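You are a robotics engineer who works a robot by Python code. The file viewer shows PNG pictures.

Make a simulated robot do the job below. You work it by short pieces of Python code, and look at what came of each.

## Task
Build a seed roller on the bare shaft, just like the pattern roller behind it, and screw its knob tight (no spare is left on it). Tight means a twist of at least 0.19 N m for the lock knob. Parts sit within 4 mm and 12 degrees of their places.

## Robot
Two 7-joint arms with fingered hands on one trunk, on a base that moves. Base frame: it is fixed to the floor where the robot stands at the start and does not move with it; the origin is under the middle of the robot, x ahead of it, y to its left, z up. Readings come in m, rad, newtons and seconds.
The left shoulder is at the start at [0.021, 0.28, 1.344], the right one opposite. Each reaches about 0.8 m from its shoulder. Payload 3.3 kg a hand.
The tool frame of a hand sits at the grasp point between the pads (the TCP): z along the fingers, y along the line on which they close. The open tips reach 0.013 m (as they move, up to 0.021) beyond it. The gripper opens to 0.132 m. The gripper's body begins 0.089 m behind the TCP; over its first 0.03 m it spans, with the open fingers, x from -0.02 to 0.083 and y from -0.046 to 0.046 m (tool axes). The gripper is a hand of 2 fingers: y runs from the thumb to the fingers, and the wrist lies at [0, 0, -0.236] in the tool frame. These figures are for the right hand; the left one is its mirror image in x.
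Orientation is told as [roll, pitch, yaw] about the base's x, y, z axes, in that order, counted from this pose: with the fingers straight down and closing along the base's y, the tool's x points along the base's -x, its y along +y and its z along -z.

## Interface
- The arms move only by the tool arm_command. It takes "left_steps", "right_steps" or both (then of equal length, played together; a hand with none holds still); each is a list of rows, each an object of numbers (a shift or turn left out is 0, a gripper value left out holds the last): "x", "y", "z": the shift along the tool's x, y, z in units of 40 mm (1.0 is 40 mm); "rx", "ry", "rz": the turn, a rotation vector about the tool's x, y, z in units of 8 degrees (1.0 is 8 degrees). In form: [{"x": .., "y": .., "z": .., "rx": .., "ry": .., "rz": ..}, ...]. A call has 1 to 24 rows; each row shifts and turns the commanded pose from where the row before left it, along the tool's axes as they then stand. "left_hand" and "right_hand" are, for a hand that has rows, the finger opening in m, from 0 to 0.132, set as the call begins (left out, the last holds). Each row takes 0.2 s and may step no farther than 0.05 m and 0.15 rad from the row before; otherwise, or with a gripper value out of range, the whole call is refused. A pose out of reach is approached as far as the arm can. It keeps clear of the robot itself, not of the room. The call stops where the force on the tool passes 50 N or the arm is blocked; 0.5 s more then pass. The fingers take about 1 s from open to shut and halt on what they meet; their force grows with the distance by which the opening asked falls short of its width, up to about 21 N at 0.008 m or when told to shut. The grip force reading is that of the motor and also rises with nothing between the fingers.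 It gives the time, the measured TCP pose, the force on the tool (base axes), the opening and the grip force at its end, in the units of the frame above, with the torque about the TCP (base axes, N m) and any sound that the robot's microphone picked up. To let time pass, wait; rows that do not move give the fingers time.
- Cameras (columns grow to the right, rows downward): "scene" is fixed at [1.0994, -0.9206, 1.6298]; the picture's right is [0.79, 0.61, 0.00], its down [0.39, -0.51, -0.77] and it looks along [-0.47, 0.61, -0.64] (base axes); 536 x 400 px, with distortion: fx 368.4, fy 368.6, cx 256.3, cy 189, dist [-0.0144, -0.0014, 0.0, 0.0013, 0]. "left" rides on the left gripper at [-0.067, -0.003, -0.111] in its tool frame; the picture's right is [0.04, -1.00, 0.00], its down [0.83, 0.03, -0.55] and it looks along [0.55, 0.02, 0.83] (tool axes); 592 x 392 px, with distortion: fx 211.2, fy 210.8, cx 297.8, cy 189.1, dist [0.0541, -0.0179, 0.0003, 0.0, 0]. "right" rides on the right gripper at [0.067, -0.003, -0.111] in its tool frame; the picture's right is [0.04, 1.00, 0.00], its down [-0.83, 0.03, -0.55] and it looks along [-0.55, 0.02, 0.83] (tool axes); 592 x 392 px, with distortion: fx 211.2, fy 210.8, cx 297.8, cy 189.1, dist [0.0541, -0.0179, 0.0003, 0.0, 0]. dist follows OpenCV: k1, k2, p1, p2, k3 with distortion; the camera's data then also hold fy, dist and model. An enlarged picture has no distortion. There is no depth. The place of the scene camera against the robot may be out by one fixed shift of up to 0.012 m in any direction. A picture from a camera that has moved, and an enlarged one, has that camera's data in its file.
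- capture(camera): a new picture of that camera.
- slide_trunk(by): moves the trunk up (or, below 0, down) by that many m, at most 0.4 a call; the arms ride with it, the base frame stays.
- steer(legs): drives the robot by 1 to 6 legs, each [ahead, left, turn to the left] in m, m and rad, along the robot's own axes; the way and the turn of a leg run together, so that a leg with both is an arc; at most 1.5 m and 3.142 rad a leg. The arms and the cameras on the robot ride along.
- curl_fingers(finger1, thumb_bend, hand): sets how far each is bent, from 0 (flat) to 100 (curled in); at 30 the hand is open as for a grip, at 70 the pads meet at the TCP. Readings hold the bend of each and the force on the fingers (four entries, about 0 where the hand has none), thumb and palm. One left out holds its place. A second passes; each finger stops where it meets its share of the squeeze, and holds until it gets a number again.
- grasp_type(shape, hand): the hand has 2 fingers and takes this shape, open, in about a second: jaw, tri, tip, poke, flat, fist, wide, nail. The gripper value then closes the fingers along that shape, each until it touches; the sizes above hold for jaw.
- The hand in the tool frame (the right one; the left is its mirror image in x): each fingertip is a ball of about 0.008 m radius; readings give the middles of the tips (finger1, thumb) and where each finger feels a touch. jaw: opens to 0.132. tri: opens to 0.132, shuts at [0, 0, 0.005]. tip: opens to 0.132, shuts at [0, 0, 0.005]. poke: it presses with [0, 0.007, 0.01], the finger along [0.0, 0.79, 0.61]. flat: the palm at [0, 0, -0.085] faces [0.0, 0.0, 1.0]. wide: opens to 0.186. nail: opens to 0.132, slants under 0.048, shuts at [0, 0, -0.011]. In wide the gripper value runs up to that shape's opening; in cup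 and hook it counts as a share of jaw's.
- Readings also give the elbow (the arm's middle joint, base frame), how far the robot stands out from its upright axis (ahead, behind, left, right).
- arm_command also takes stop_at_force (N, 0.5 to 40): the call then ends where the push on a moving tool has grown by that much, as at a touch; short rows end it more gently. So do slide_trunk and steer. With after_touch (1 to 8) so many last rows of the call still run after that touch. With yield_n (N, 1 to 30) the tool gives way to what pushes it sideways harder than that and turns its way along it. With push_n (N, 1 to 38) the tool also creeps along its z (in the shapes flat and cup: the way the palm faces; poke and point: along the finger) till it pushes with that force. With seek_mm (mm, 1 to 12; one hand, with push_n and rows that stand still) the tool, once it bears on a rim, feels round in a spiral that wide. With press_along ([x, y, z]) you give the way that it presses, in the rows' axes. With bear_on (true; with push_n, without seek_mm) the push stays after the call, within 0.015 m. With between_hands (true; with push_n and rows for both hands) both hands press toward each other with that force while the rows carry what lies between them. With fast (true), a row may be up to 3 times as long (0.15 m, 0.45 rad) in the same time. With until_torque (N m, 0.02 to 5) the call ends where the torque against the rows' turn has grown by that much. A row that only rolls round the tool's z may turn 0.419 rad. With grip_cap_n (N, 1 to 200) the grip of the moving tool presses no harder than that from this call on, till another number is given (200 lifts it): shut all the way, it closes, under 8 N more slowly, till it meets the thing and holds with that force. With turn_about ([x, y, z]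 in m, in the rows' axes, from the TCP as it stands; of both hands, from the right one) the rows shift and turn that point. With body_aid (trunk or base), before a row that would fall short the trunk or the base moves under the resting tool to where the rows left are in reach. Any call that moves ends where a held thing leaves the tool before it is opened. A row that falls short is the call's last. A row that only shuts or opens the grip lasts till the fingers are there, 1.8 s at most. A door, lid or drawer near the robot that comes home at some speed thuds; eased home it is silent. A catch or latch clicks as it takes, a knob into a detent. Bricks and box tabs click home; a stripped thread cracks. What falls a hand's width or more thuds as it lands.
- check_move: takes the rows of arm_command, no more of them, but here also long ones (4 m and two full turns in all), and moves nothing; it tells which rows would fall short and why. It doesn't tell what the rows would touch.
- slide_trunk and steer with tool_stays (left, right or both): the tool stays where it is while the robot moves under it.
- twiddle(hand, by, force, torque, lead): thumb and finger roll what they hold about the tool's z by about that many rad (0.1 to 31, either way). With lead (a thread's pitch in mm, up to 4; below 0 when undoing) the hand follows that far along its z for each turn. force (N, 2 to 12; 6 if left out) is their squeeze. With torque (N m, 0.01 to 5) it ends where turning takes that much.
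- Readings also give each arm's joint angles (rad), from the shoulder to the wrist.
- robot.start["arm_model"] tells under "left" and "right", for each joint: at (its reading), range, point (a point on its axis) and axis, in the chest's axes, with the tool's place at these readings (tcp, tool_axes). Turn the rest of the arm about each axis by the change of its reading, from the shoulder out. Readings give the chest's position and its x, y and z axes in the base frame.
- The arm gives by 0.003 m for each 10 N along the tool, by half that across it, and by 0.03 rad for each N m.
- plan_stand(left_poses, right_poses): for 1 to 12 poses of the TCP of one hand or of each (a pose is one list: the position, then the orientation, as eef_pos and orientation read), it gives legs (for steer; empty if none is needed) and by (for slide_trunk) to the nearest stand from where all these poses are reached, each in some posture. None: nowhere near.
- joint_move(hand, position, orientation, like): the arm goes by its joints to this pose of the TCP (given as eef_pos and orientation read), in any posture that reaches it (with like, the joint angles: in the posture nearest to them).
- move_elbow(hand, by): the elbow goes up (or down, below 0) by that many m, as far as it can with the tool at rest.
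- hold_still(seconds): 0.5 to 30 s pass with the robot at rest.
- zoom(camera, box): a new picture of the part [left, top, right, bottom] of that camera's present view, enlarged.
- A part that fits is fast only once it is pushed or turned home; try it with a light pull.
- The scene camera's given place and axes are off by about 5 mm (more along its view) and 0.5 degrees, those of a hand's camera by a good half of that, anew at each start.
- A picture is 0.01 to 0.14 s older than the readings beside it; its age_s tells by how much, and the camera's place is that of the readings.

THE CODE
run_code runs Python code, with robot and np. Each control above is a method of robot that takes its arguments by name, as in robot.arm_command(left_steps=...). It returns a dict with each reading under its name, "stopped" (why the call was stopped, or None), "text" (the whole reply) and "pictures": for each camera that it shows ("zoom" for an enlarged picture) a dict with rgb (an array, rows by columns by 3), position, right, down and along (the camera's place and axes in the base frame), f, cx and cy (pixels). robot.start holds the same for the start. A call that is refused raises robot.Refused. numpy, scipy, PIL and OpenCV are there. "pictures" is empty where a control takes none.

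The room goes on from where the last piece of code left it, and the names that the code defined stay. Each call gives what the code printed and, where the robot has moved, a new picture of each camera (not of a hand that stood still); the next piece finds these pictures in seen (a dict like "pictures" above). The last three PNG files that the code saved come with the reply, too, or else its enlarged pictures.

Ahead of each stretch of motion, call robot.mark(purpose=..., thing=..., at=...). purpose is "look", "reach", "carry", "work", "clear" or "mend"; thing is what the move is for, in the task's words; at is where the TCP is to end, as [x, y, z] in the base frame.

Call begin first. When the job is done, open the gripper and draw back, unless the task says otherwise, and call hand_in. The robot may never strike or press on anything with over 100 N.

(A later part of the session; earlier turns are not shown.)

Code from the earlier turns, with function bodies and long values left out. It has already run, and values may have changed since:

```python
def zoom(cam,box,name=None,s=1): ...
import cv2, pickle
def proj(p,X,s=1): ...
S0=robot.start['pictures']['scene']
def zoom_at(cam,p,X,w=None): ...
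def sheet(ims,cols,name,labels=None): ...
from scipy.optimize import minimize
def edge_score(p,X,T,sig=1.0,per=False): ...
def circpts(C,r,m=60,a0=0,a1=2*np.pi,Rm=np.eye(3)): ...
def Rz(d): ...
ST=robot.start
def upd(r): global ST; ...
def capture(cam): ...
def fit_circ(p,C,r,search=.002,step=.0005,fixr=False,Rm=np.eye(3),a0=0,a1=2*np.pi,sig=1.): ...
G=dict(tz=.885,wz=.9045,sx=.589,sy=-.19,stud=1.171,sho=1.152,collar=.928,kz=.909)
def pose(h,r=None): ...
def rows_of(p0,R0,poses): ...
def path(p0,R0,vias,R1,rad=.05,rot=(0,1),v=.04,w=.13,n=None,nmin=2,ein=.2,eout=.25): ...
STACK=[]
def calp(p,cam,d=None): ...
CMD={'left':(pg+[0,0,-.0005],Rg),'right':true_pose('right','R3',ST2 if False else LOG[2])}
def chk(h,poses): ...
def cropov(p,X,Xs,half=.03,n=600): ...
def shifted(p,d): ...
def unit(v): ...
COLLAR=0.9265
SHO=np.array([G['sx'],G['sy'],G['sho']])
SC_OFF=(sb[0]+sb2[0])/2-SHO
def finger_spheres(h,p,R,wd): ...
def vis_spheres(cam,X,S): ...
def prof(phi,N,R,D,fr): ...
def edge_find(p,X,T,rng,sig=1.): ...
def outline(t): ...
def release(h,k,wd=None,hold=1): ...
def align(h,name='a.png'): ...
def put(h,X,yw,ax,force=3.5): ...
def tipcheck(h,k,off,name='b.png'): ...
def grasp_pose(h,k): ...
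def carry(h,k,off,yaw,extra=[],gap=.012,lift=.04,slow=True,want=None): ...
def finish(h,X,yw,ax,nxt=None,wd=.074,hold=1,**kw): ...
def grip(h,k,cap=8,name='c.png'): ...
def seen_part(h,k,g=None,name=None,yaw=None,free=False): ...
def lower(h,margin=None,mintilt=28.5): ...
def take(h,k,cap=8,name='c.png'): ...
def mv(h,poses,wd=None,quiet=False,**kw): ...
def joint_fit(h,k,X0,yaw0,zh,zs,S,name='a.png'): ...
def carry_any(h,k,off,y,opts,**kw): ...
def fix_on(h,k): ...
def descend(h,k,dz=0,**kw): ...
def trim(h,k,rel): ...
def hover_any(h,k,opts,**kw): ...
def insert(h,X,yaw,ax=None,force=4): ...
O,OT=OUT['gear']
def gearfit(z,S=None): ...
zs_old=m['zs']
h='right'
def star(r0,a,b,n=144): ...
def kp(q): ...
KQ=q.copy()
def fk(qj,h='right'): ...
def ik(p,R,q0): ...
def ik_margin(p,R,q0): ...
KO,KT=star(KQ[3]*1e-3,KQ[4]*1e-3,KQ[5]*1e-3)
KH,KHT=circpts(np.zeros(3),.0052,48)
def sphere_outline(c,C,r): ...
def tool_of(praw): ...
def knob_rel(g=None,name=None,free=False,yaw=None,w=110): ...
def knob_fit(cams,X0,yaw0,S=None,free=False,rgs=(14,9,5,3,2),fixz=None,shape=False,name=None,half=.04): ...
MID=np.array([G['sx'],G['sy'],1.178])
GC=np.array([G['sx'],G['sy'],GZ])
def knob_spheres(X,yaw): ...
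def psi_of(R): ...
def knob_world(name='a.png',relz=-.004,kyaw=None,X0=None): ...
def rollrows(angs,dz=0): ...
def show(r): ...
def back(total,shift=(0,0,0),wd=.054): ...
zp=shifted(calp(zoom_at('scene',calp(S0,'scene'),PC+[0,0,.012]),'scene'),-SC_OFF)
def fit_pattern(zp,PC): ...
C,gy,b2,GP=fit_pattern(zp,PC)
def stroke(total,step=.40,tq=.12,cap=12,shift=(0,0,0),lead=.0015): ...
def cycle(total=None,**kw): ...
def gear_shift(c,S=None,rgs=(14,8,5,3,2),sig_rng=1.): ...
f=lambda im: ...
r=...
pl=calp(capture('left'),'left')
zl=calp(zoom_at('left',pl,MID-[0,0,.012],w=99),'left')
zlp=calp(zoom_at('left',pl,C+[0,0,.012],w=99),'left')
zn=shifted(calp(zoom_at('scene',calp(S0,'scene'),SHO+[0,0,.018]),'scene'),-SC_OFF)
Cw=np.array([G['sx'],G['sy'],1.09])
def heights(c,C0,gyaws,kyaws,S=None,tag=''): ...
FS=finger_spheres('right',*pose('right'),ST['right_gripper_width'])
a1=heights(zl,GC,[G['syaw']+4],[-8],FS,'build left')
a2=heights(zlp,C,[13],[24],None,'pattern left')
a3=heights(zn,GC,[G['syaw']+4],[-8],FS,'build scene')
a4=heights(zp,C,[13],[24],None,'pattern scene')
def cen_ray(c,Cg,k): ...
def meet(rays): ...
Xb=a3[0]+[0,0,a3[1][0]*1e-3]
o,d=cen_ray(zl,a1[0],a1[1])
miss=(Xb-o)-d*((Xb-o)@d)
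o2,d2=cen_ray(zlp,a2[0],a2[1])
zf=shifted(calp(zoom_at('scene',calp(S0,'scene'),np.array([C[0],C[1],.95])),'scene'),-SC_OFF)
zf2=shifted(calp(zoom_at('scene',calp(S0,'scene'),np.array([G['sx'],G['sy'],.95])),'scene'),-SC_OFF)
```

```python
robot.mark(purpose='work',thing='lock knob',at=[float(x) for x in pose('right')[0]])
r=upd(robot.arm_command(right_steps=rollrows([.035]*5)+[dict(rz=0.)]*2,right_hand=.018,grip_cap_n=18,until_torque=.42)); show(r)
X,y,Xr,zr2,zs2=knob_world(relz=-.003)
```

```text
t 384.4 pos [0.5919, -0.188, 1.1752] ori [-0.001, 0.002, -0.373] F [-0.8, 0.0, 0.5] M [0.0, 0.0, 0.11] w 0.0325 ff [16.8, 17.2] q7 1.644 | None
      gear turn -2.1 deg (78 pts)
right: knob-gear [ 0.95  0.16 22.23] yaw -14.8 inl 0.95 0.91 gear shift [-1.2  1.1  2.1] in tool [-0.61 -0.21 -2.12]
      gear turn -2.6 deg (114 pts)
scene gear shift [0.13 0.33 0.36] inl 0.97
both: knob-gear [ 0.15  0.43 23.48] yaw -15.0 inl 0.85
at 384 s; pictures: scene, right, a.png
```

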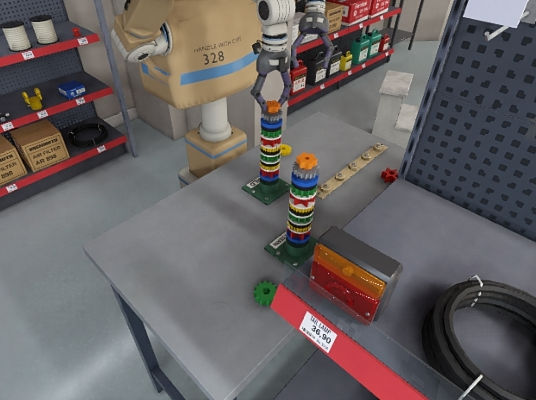

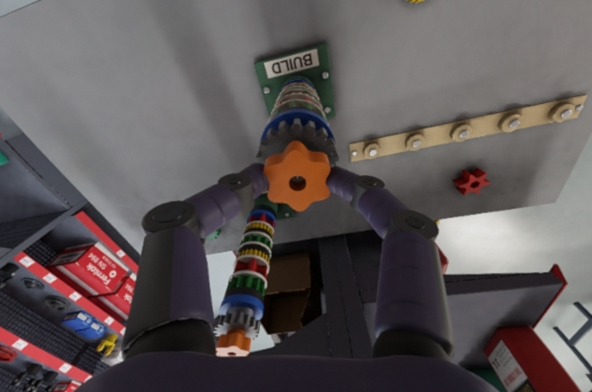

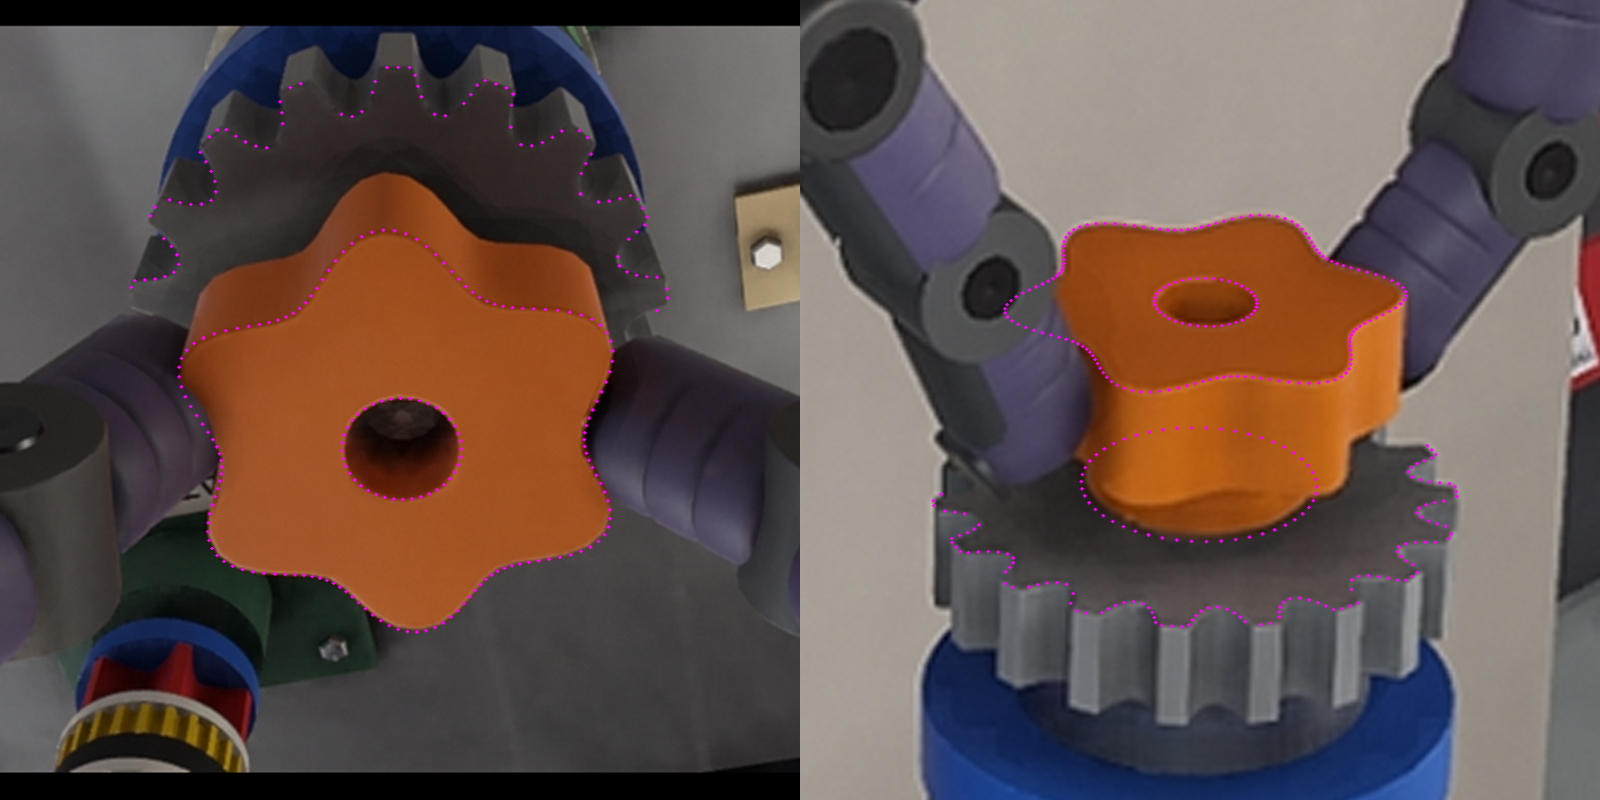

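```python
r=upd(robot.arm_command(right_steps=rollrows([.022]*20)+[dict(rz=0.)]*2,until_torque=.19)); show(r)
X,y,Xr,zr2,zs2=knob_world(relz=-.003,kyaw=psi_of(pose('right')[1])+8)
```

```text
t 385.8 pos [0.5911, -0.1884, 1.1753] ori [0.0, -0.001, -0.43] F [1.6, -1.1, 0.8] M [-0.01, -0.01, 0.24] w 0.0324 ff [17.3, 18.4] q7 1.702 | stopped in row 5 (right hand): the torque grew by the amount asked; the commanded pose is now the measured one
     ['stopped in row 5 (right hand): the torque grew by the amount asked; the commanded pose is now the measured one']
      gear turn -3.7 deg (74 pts)
right: knob-gear [ 0.78  0.18 22.63] yaw -16.2 inl 0.95 0.83 gear shift [-1.9  0.6  1.6] in tool [-0.72 -0.21 -2.16]
      gear turn -3.4 deg (115 pts)
scene gear shift [-0.45 -0.1   0.31] inl 0.97
both: knob-gear [ 0.21  0.38 23.56] yaw -16.2 inl 0.89
at 386 s; pictures: scene, right, a.png
```

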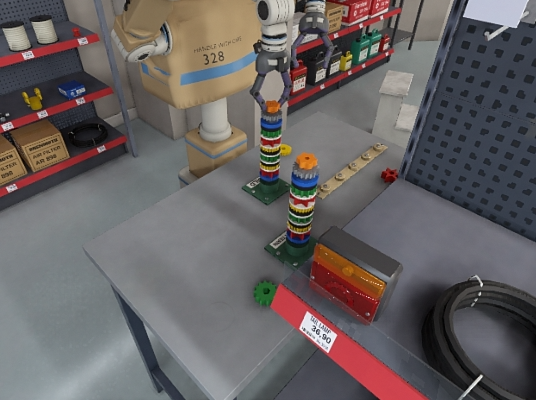

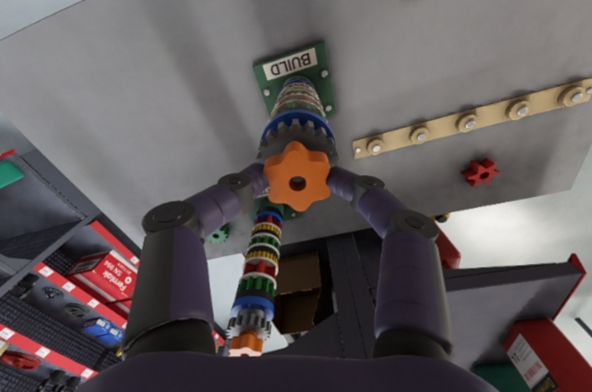

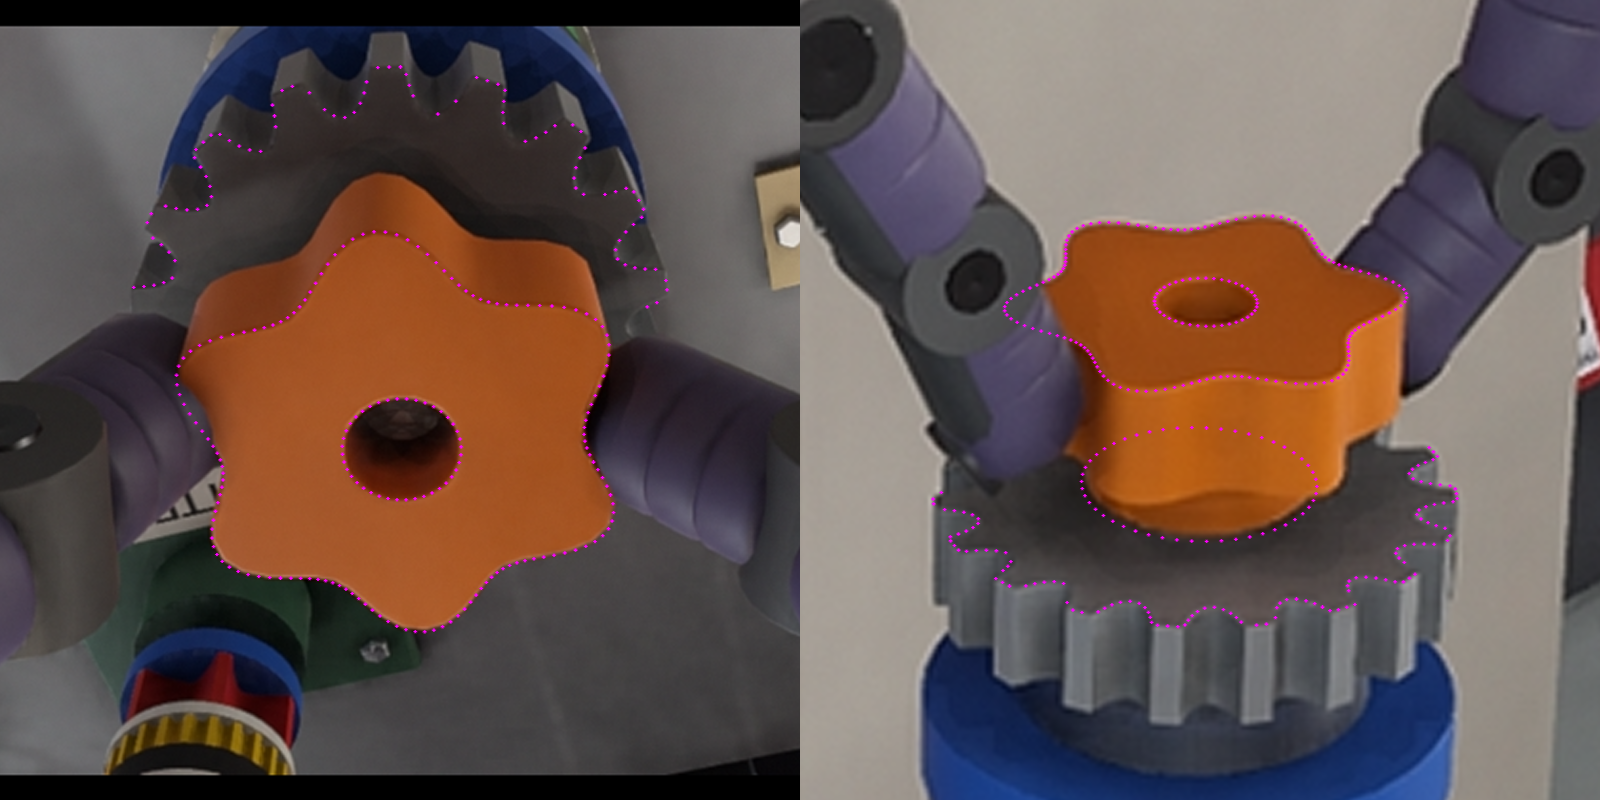

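```python
r=upd(robot.arm_command(right_steps=rollrows([.012]*3)+[dict(rz=0.)]*3)); show(r)
X,y,Xr,zr2,zs2=knob_world(relz=-.003,kyaw=psi_of(pose('right')[1])+9)
```

```text
t 387.1 pos [0.5911, -0.1885, 1.1754] ori [0.005, -0.002, -0.462] F [1.2, -0.3, -0.5] M [-0.02, 0.01, 0.42] w 0.0321 ff [18.5, 18.9] q7 1.733 | None
      gear turn -3.8 deg (78 pts)
right: knob-gear [ 0.81  0.21 22.64] yaw -16.3 inl 0.97 0.85 gear shift [-0.1 -0.3  2.4] in tool [-0.68 -0.17 -2.04]
      gear turn -3.5 deg (113 pts)
scene gear shift [-0.46 -0.11  0.3 ] inl 0.93
both: knob-gear [ 0.22  0.42 23.57] yaw -16.3 inl 0.89
at 387 s; pictures: scene, a.png
```

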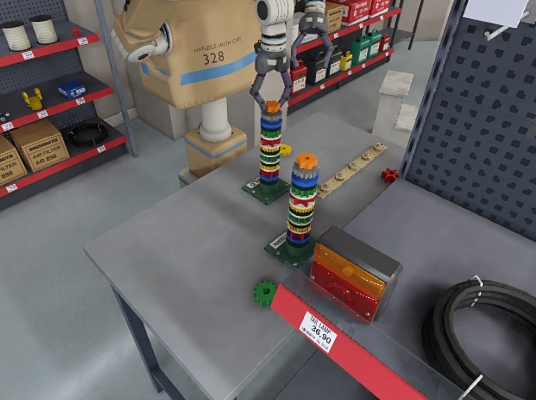

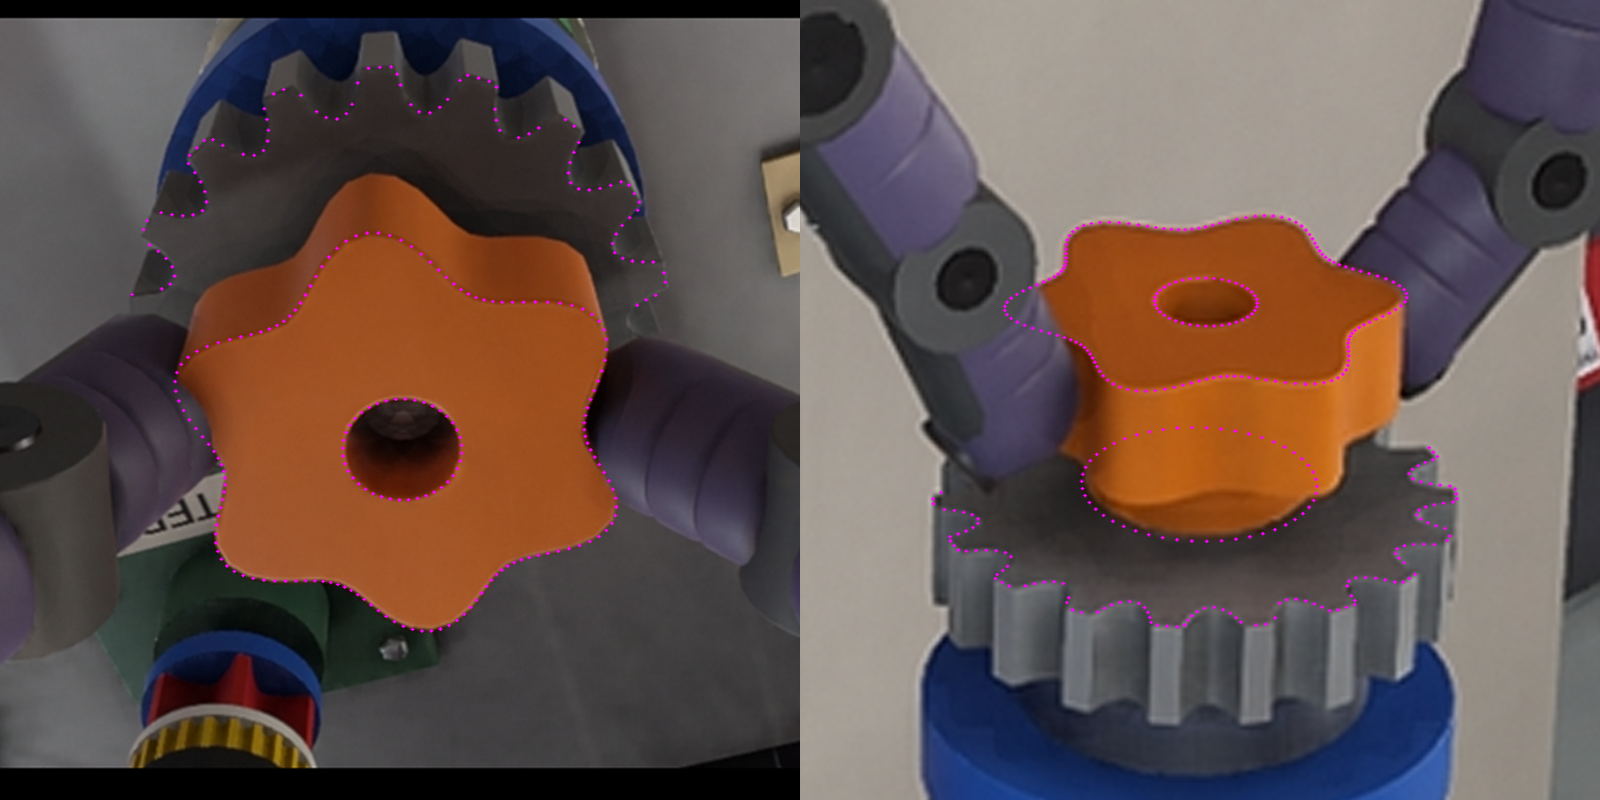

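```python
CMD[h]=pose(h); p0,R0_=CMD[h]; STACK.append('knob') if 'knob' not in STACK else None
p1=np.array([.53,-.30,1.25])
ps=[(p0,R0_)]+path(p0,R0_,[p0+[0,0,.055],p1],R0_,rad=.03,v=.032,ein=.3,eout=.3)
assert chk(h,ps)
robot.mark(purpose='clear',thing='finished seed roller',at=[float(x) for x in p1])
rows=rows_of(p0,R0_,ps); rows[0]=dict(rz=0.)
r=upd(robot.arm_command(right_steps=rows,right_hand=.075)); show(r); CMD[h]=ps[-1]
def strip(cam,base,X0,zs_,half=.045,n=380):
    out=[]
    for z in zs_:
        X=np.array([X0[0],X0[1],z]); c=calp(zoom_at(cam,base,X),cam); out.append(cropov(c,X,[],half=half,n=n))
    return np.vstack(out)
Sc=calp(S0,'scene')
zb=zoom('scene',[215,95,355,265]); 
pl=calp(capture('left'),'left'); zl=zoom('left',[205,105,355,290])
A=np.asarray(zb['rgb']).astype(np.uint8); B=np.asarray(zl['rgb']).astype(np.uint8)[::-1,::-1]
f=lambda im: cv2.resize(im,(int(im.shape[1]*1000/im.shape[0]),1000),interpolation=cv2.INTER_CUBIC)
from PIL import Image
Image.fromarray(np.hstack([f(A),f(B)])).save('a.png')
```

```text
t 390.6 pos [0.5297, -0.2989, 1.2505] ori [-0.001, -0.003, -0.475] F [-0.6, 0.4, -0.8] M [-0.02, 0.02, -0.01] w 0.075 ff [0.0, 0.0] q7 1.543 | None
at 391 s; pictures: scene, right
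```

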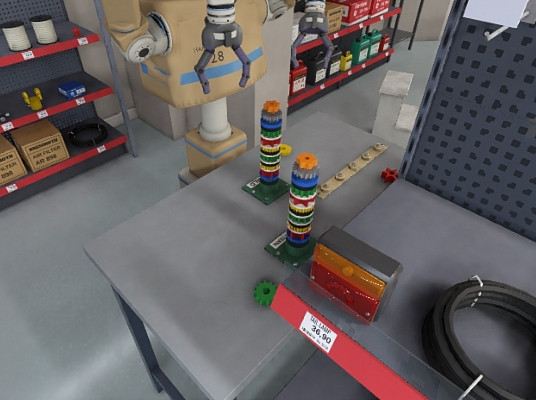

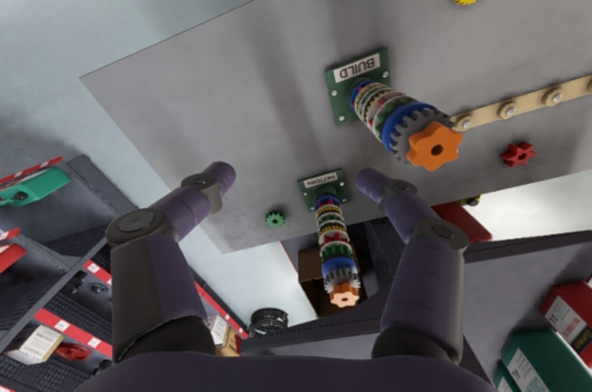

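```python
def strip(cam,base,X0,zs_,w=None):
    # rectified side view of a roller: sample the near half of a 29 mm cylinder's silhouette plane
    out=[]
    for z0,z1 in zs_:
        X=np.array([X0[0],X0[1],(z0+z1)/2]); c=calp(zoom_at(cam,base,X,w=w),cam)
        al=unit((X-c['position'])*[1,1,0]); e=np.cross(al,[0,0,1.])
        u,zz=np.meshgrid(np.arange(-.04,.04,.0003),np.arange(z1,z0,-.0003))
        dep=np.sqrt(np.clip(.029**2-u**2,0,None))
        P=np.array([X0[0],X0[1],0])+u[...,None]*e-dep[...,None]*al+zz[...,None]*np.array([0,0,1.])
        uv=proj(c,P.reshape(-1,3)).reshape(*u.shape,2).astype(np.float32)
        out.append(cv2.remap(np.asarray(c['rgb']).astype(np.uint8),uv[...,0],uv[...,1],cv2.INTER_CUBIC))
    return np.vstack(out)
Z=[(1.10,1.205),(1.00,1.10),(.90,1.00)]
PP=np.array([.7972,-.342])
ims=[strip('left',pl,GC,Z,w=99),strip('left',pl,PP,Z,w=99),strip('scene',Sc,GC,Z),strip('scene',Sc,PP,Z)]
sheet(ims,4,'b.png')
zl=calp(zoom_at('left',pl,GC+[0,0,.008],w=99),'left'); zn=shifted(calp(zoom_at('scene',Sc,GC+[0,0,.012]),'scene'),-SC_OFF)
a3=heights(zn,GC,[G['syaw']+d for d in(-4,-2,0,2,4)],[-17,-14,-11],None,'build scene')
a0=np.asarray(robot.start['pictures']['scene']['rgb']).astype(np.uint8); a1_=np.asarray(capture('scene')['rgb']).astype(np.uint8)
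sheet([cv2.resize(x[90:330,150:430],None,fx=3,fy=3,interpolation=cv2.INTER_CUBIC) for x in(a0,a1_)],2,'c.png')
```

```text
build scene gear [-0.44  0.22 50.66] 0.21 knob height 23.83 yaw -16.1 side 0.29 0.36
at 391 s; pictures: b.png, c.png
```

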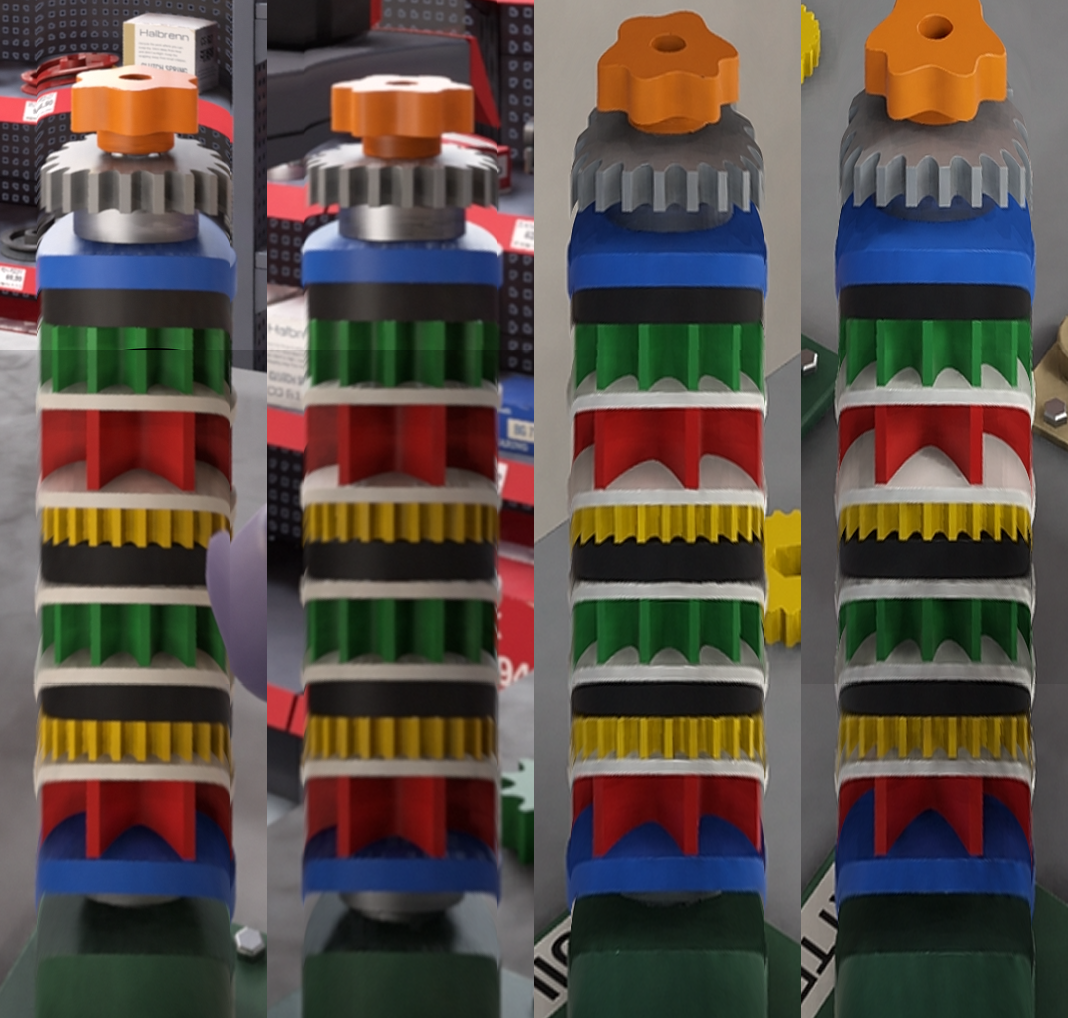

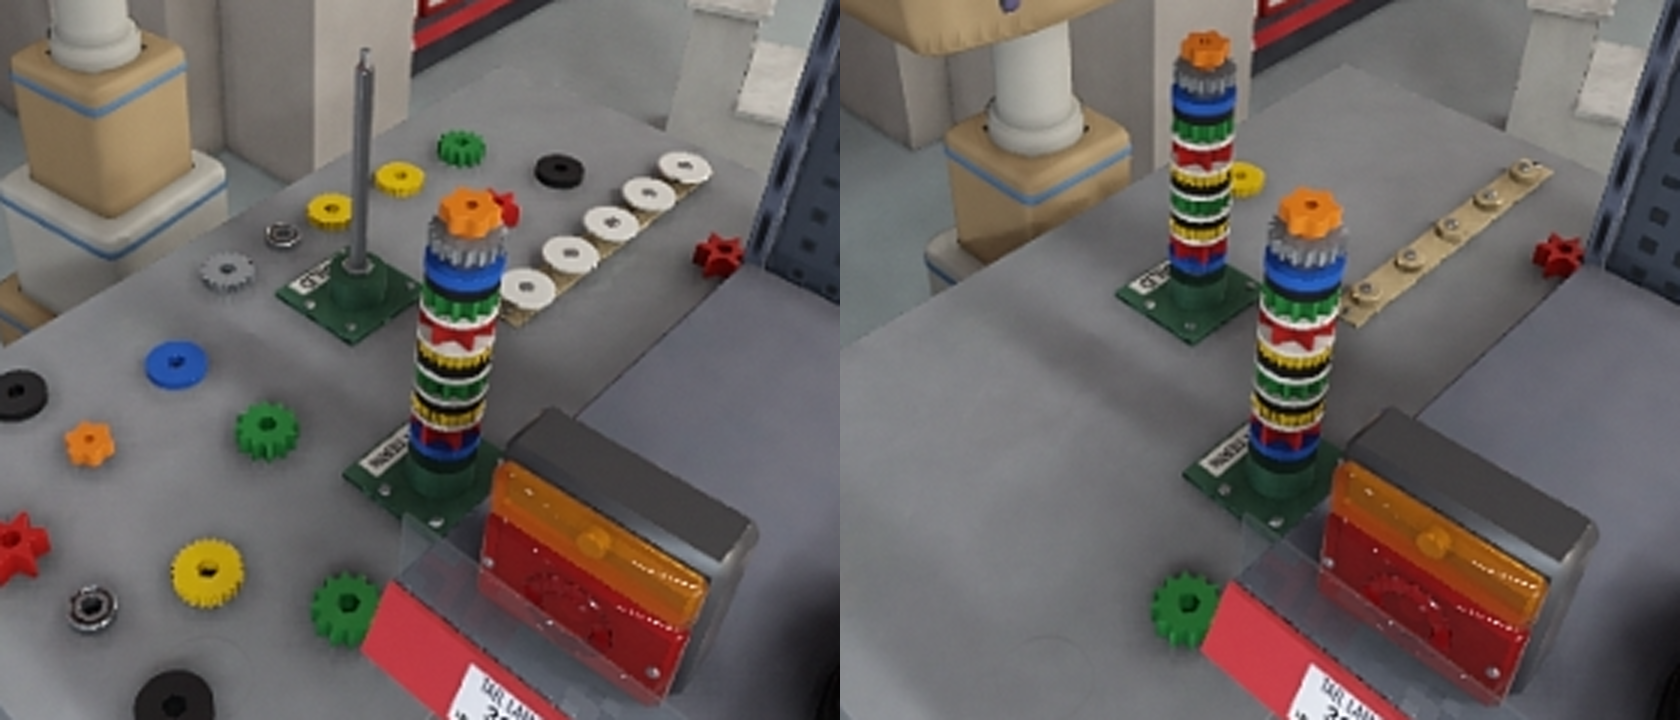

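Request:
hand_in()

```text
Handed in.
```

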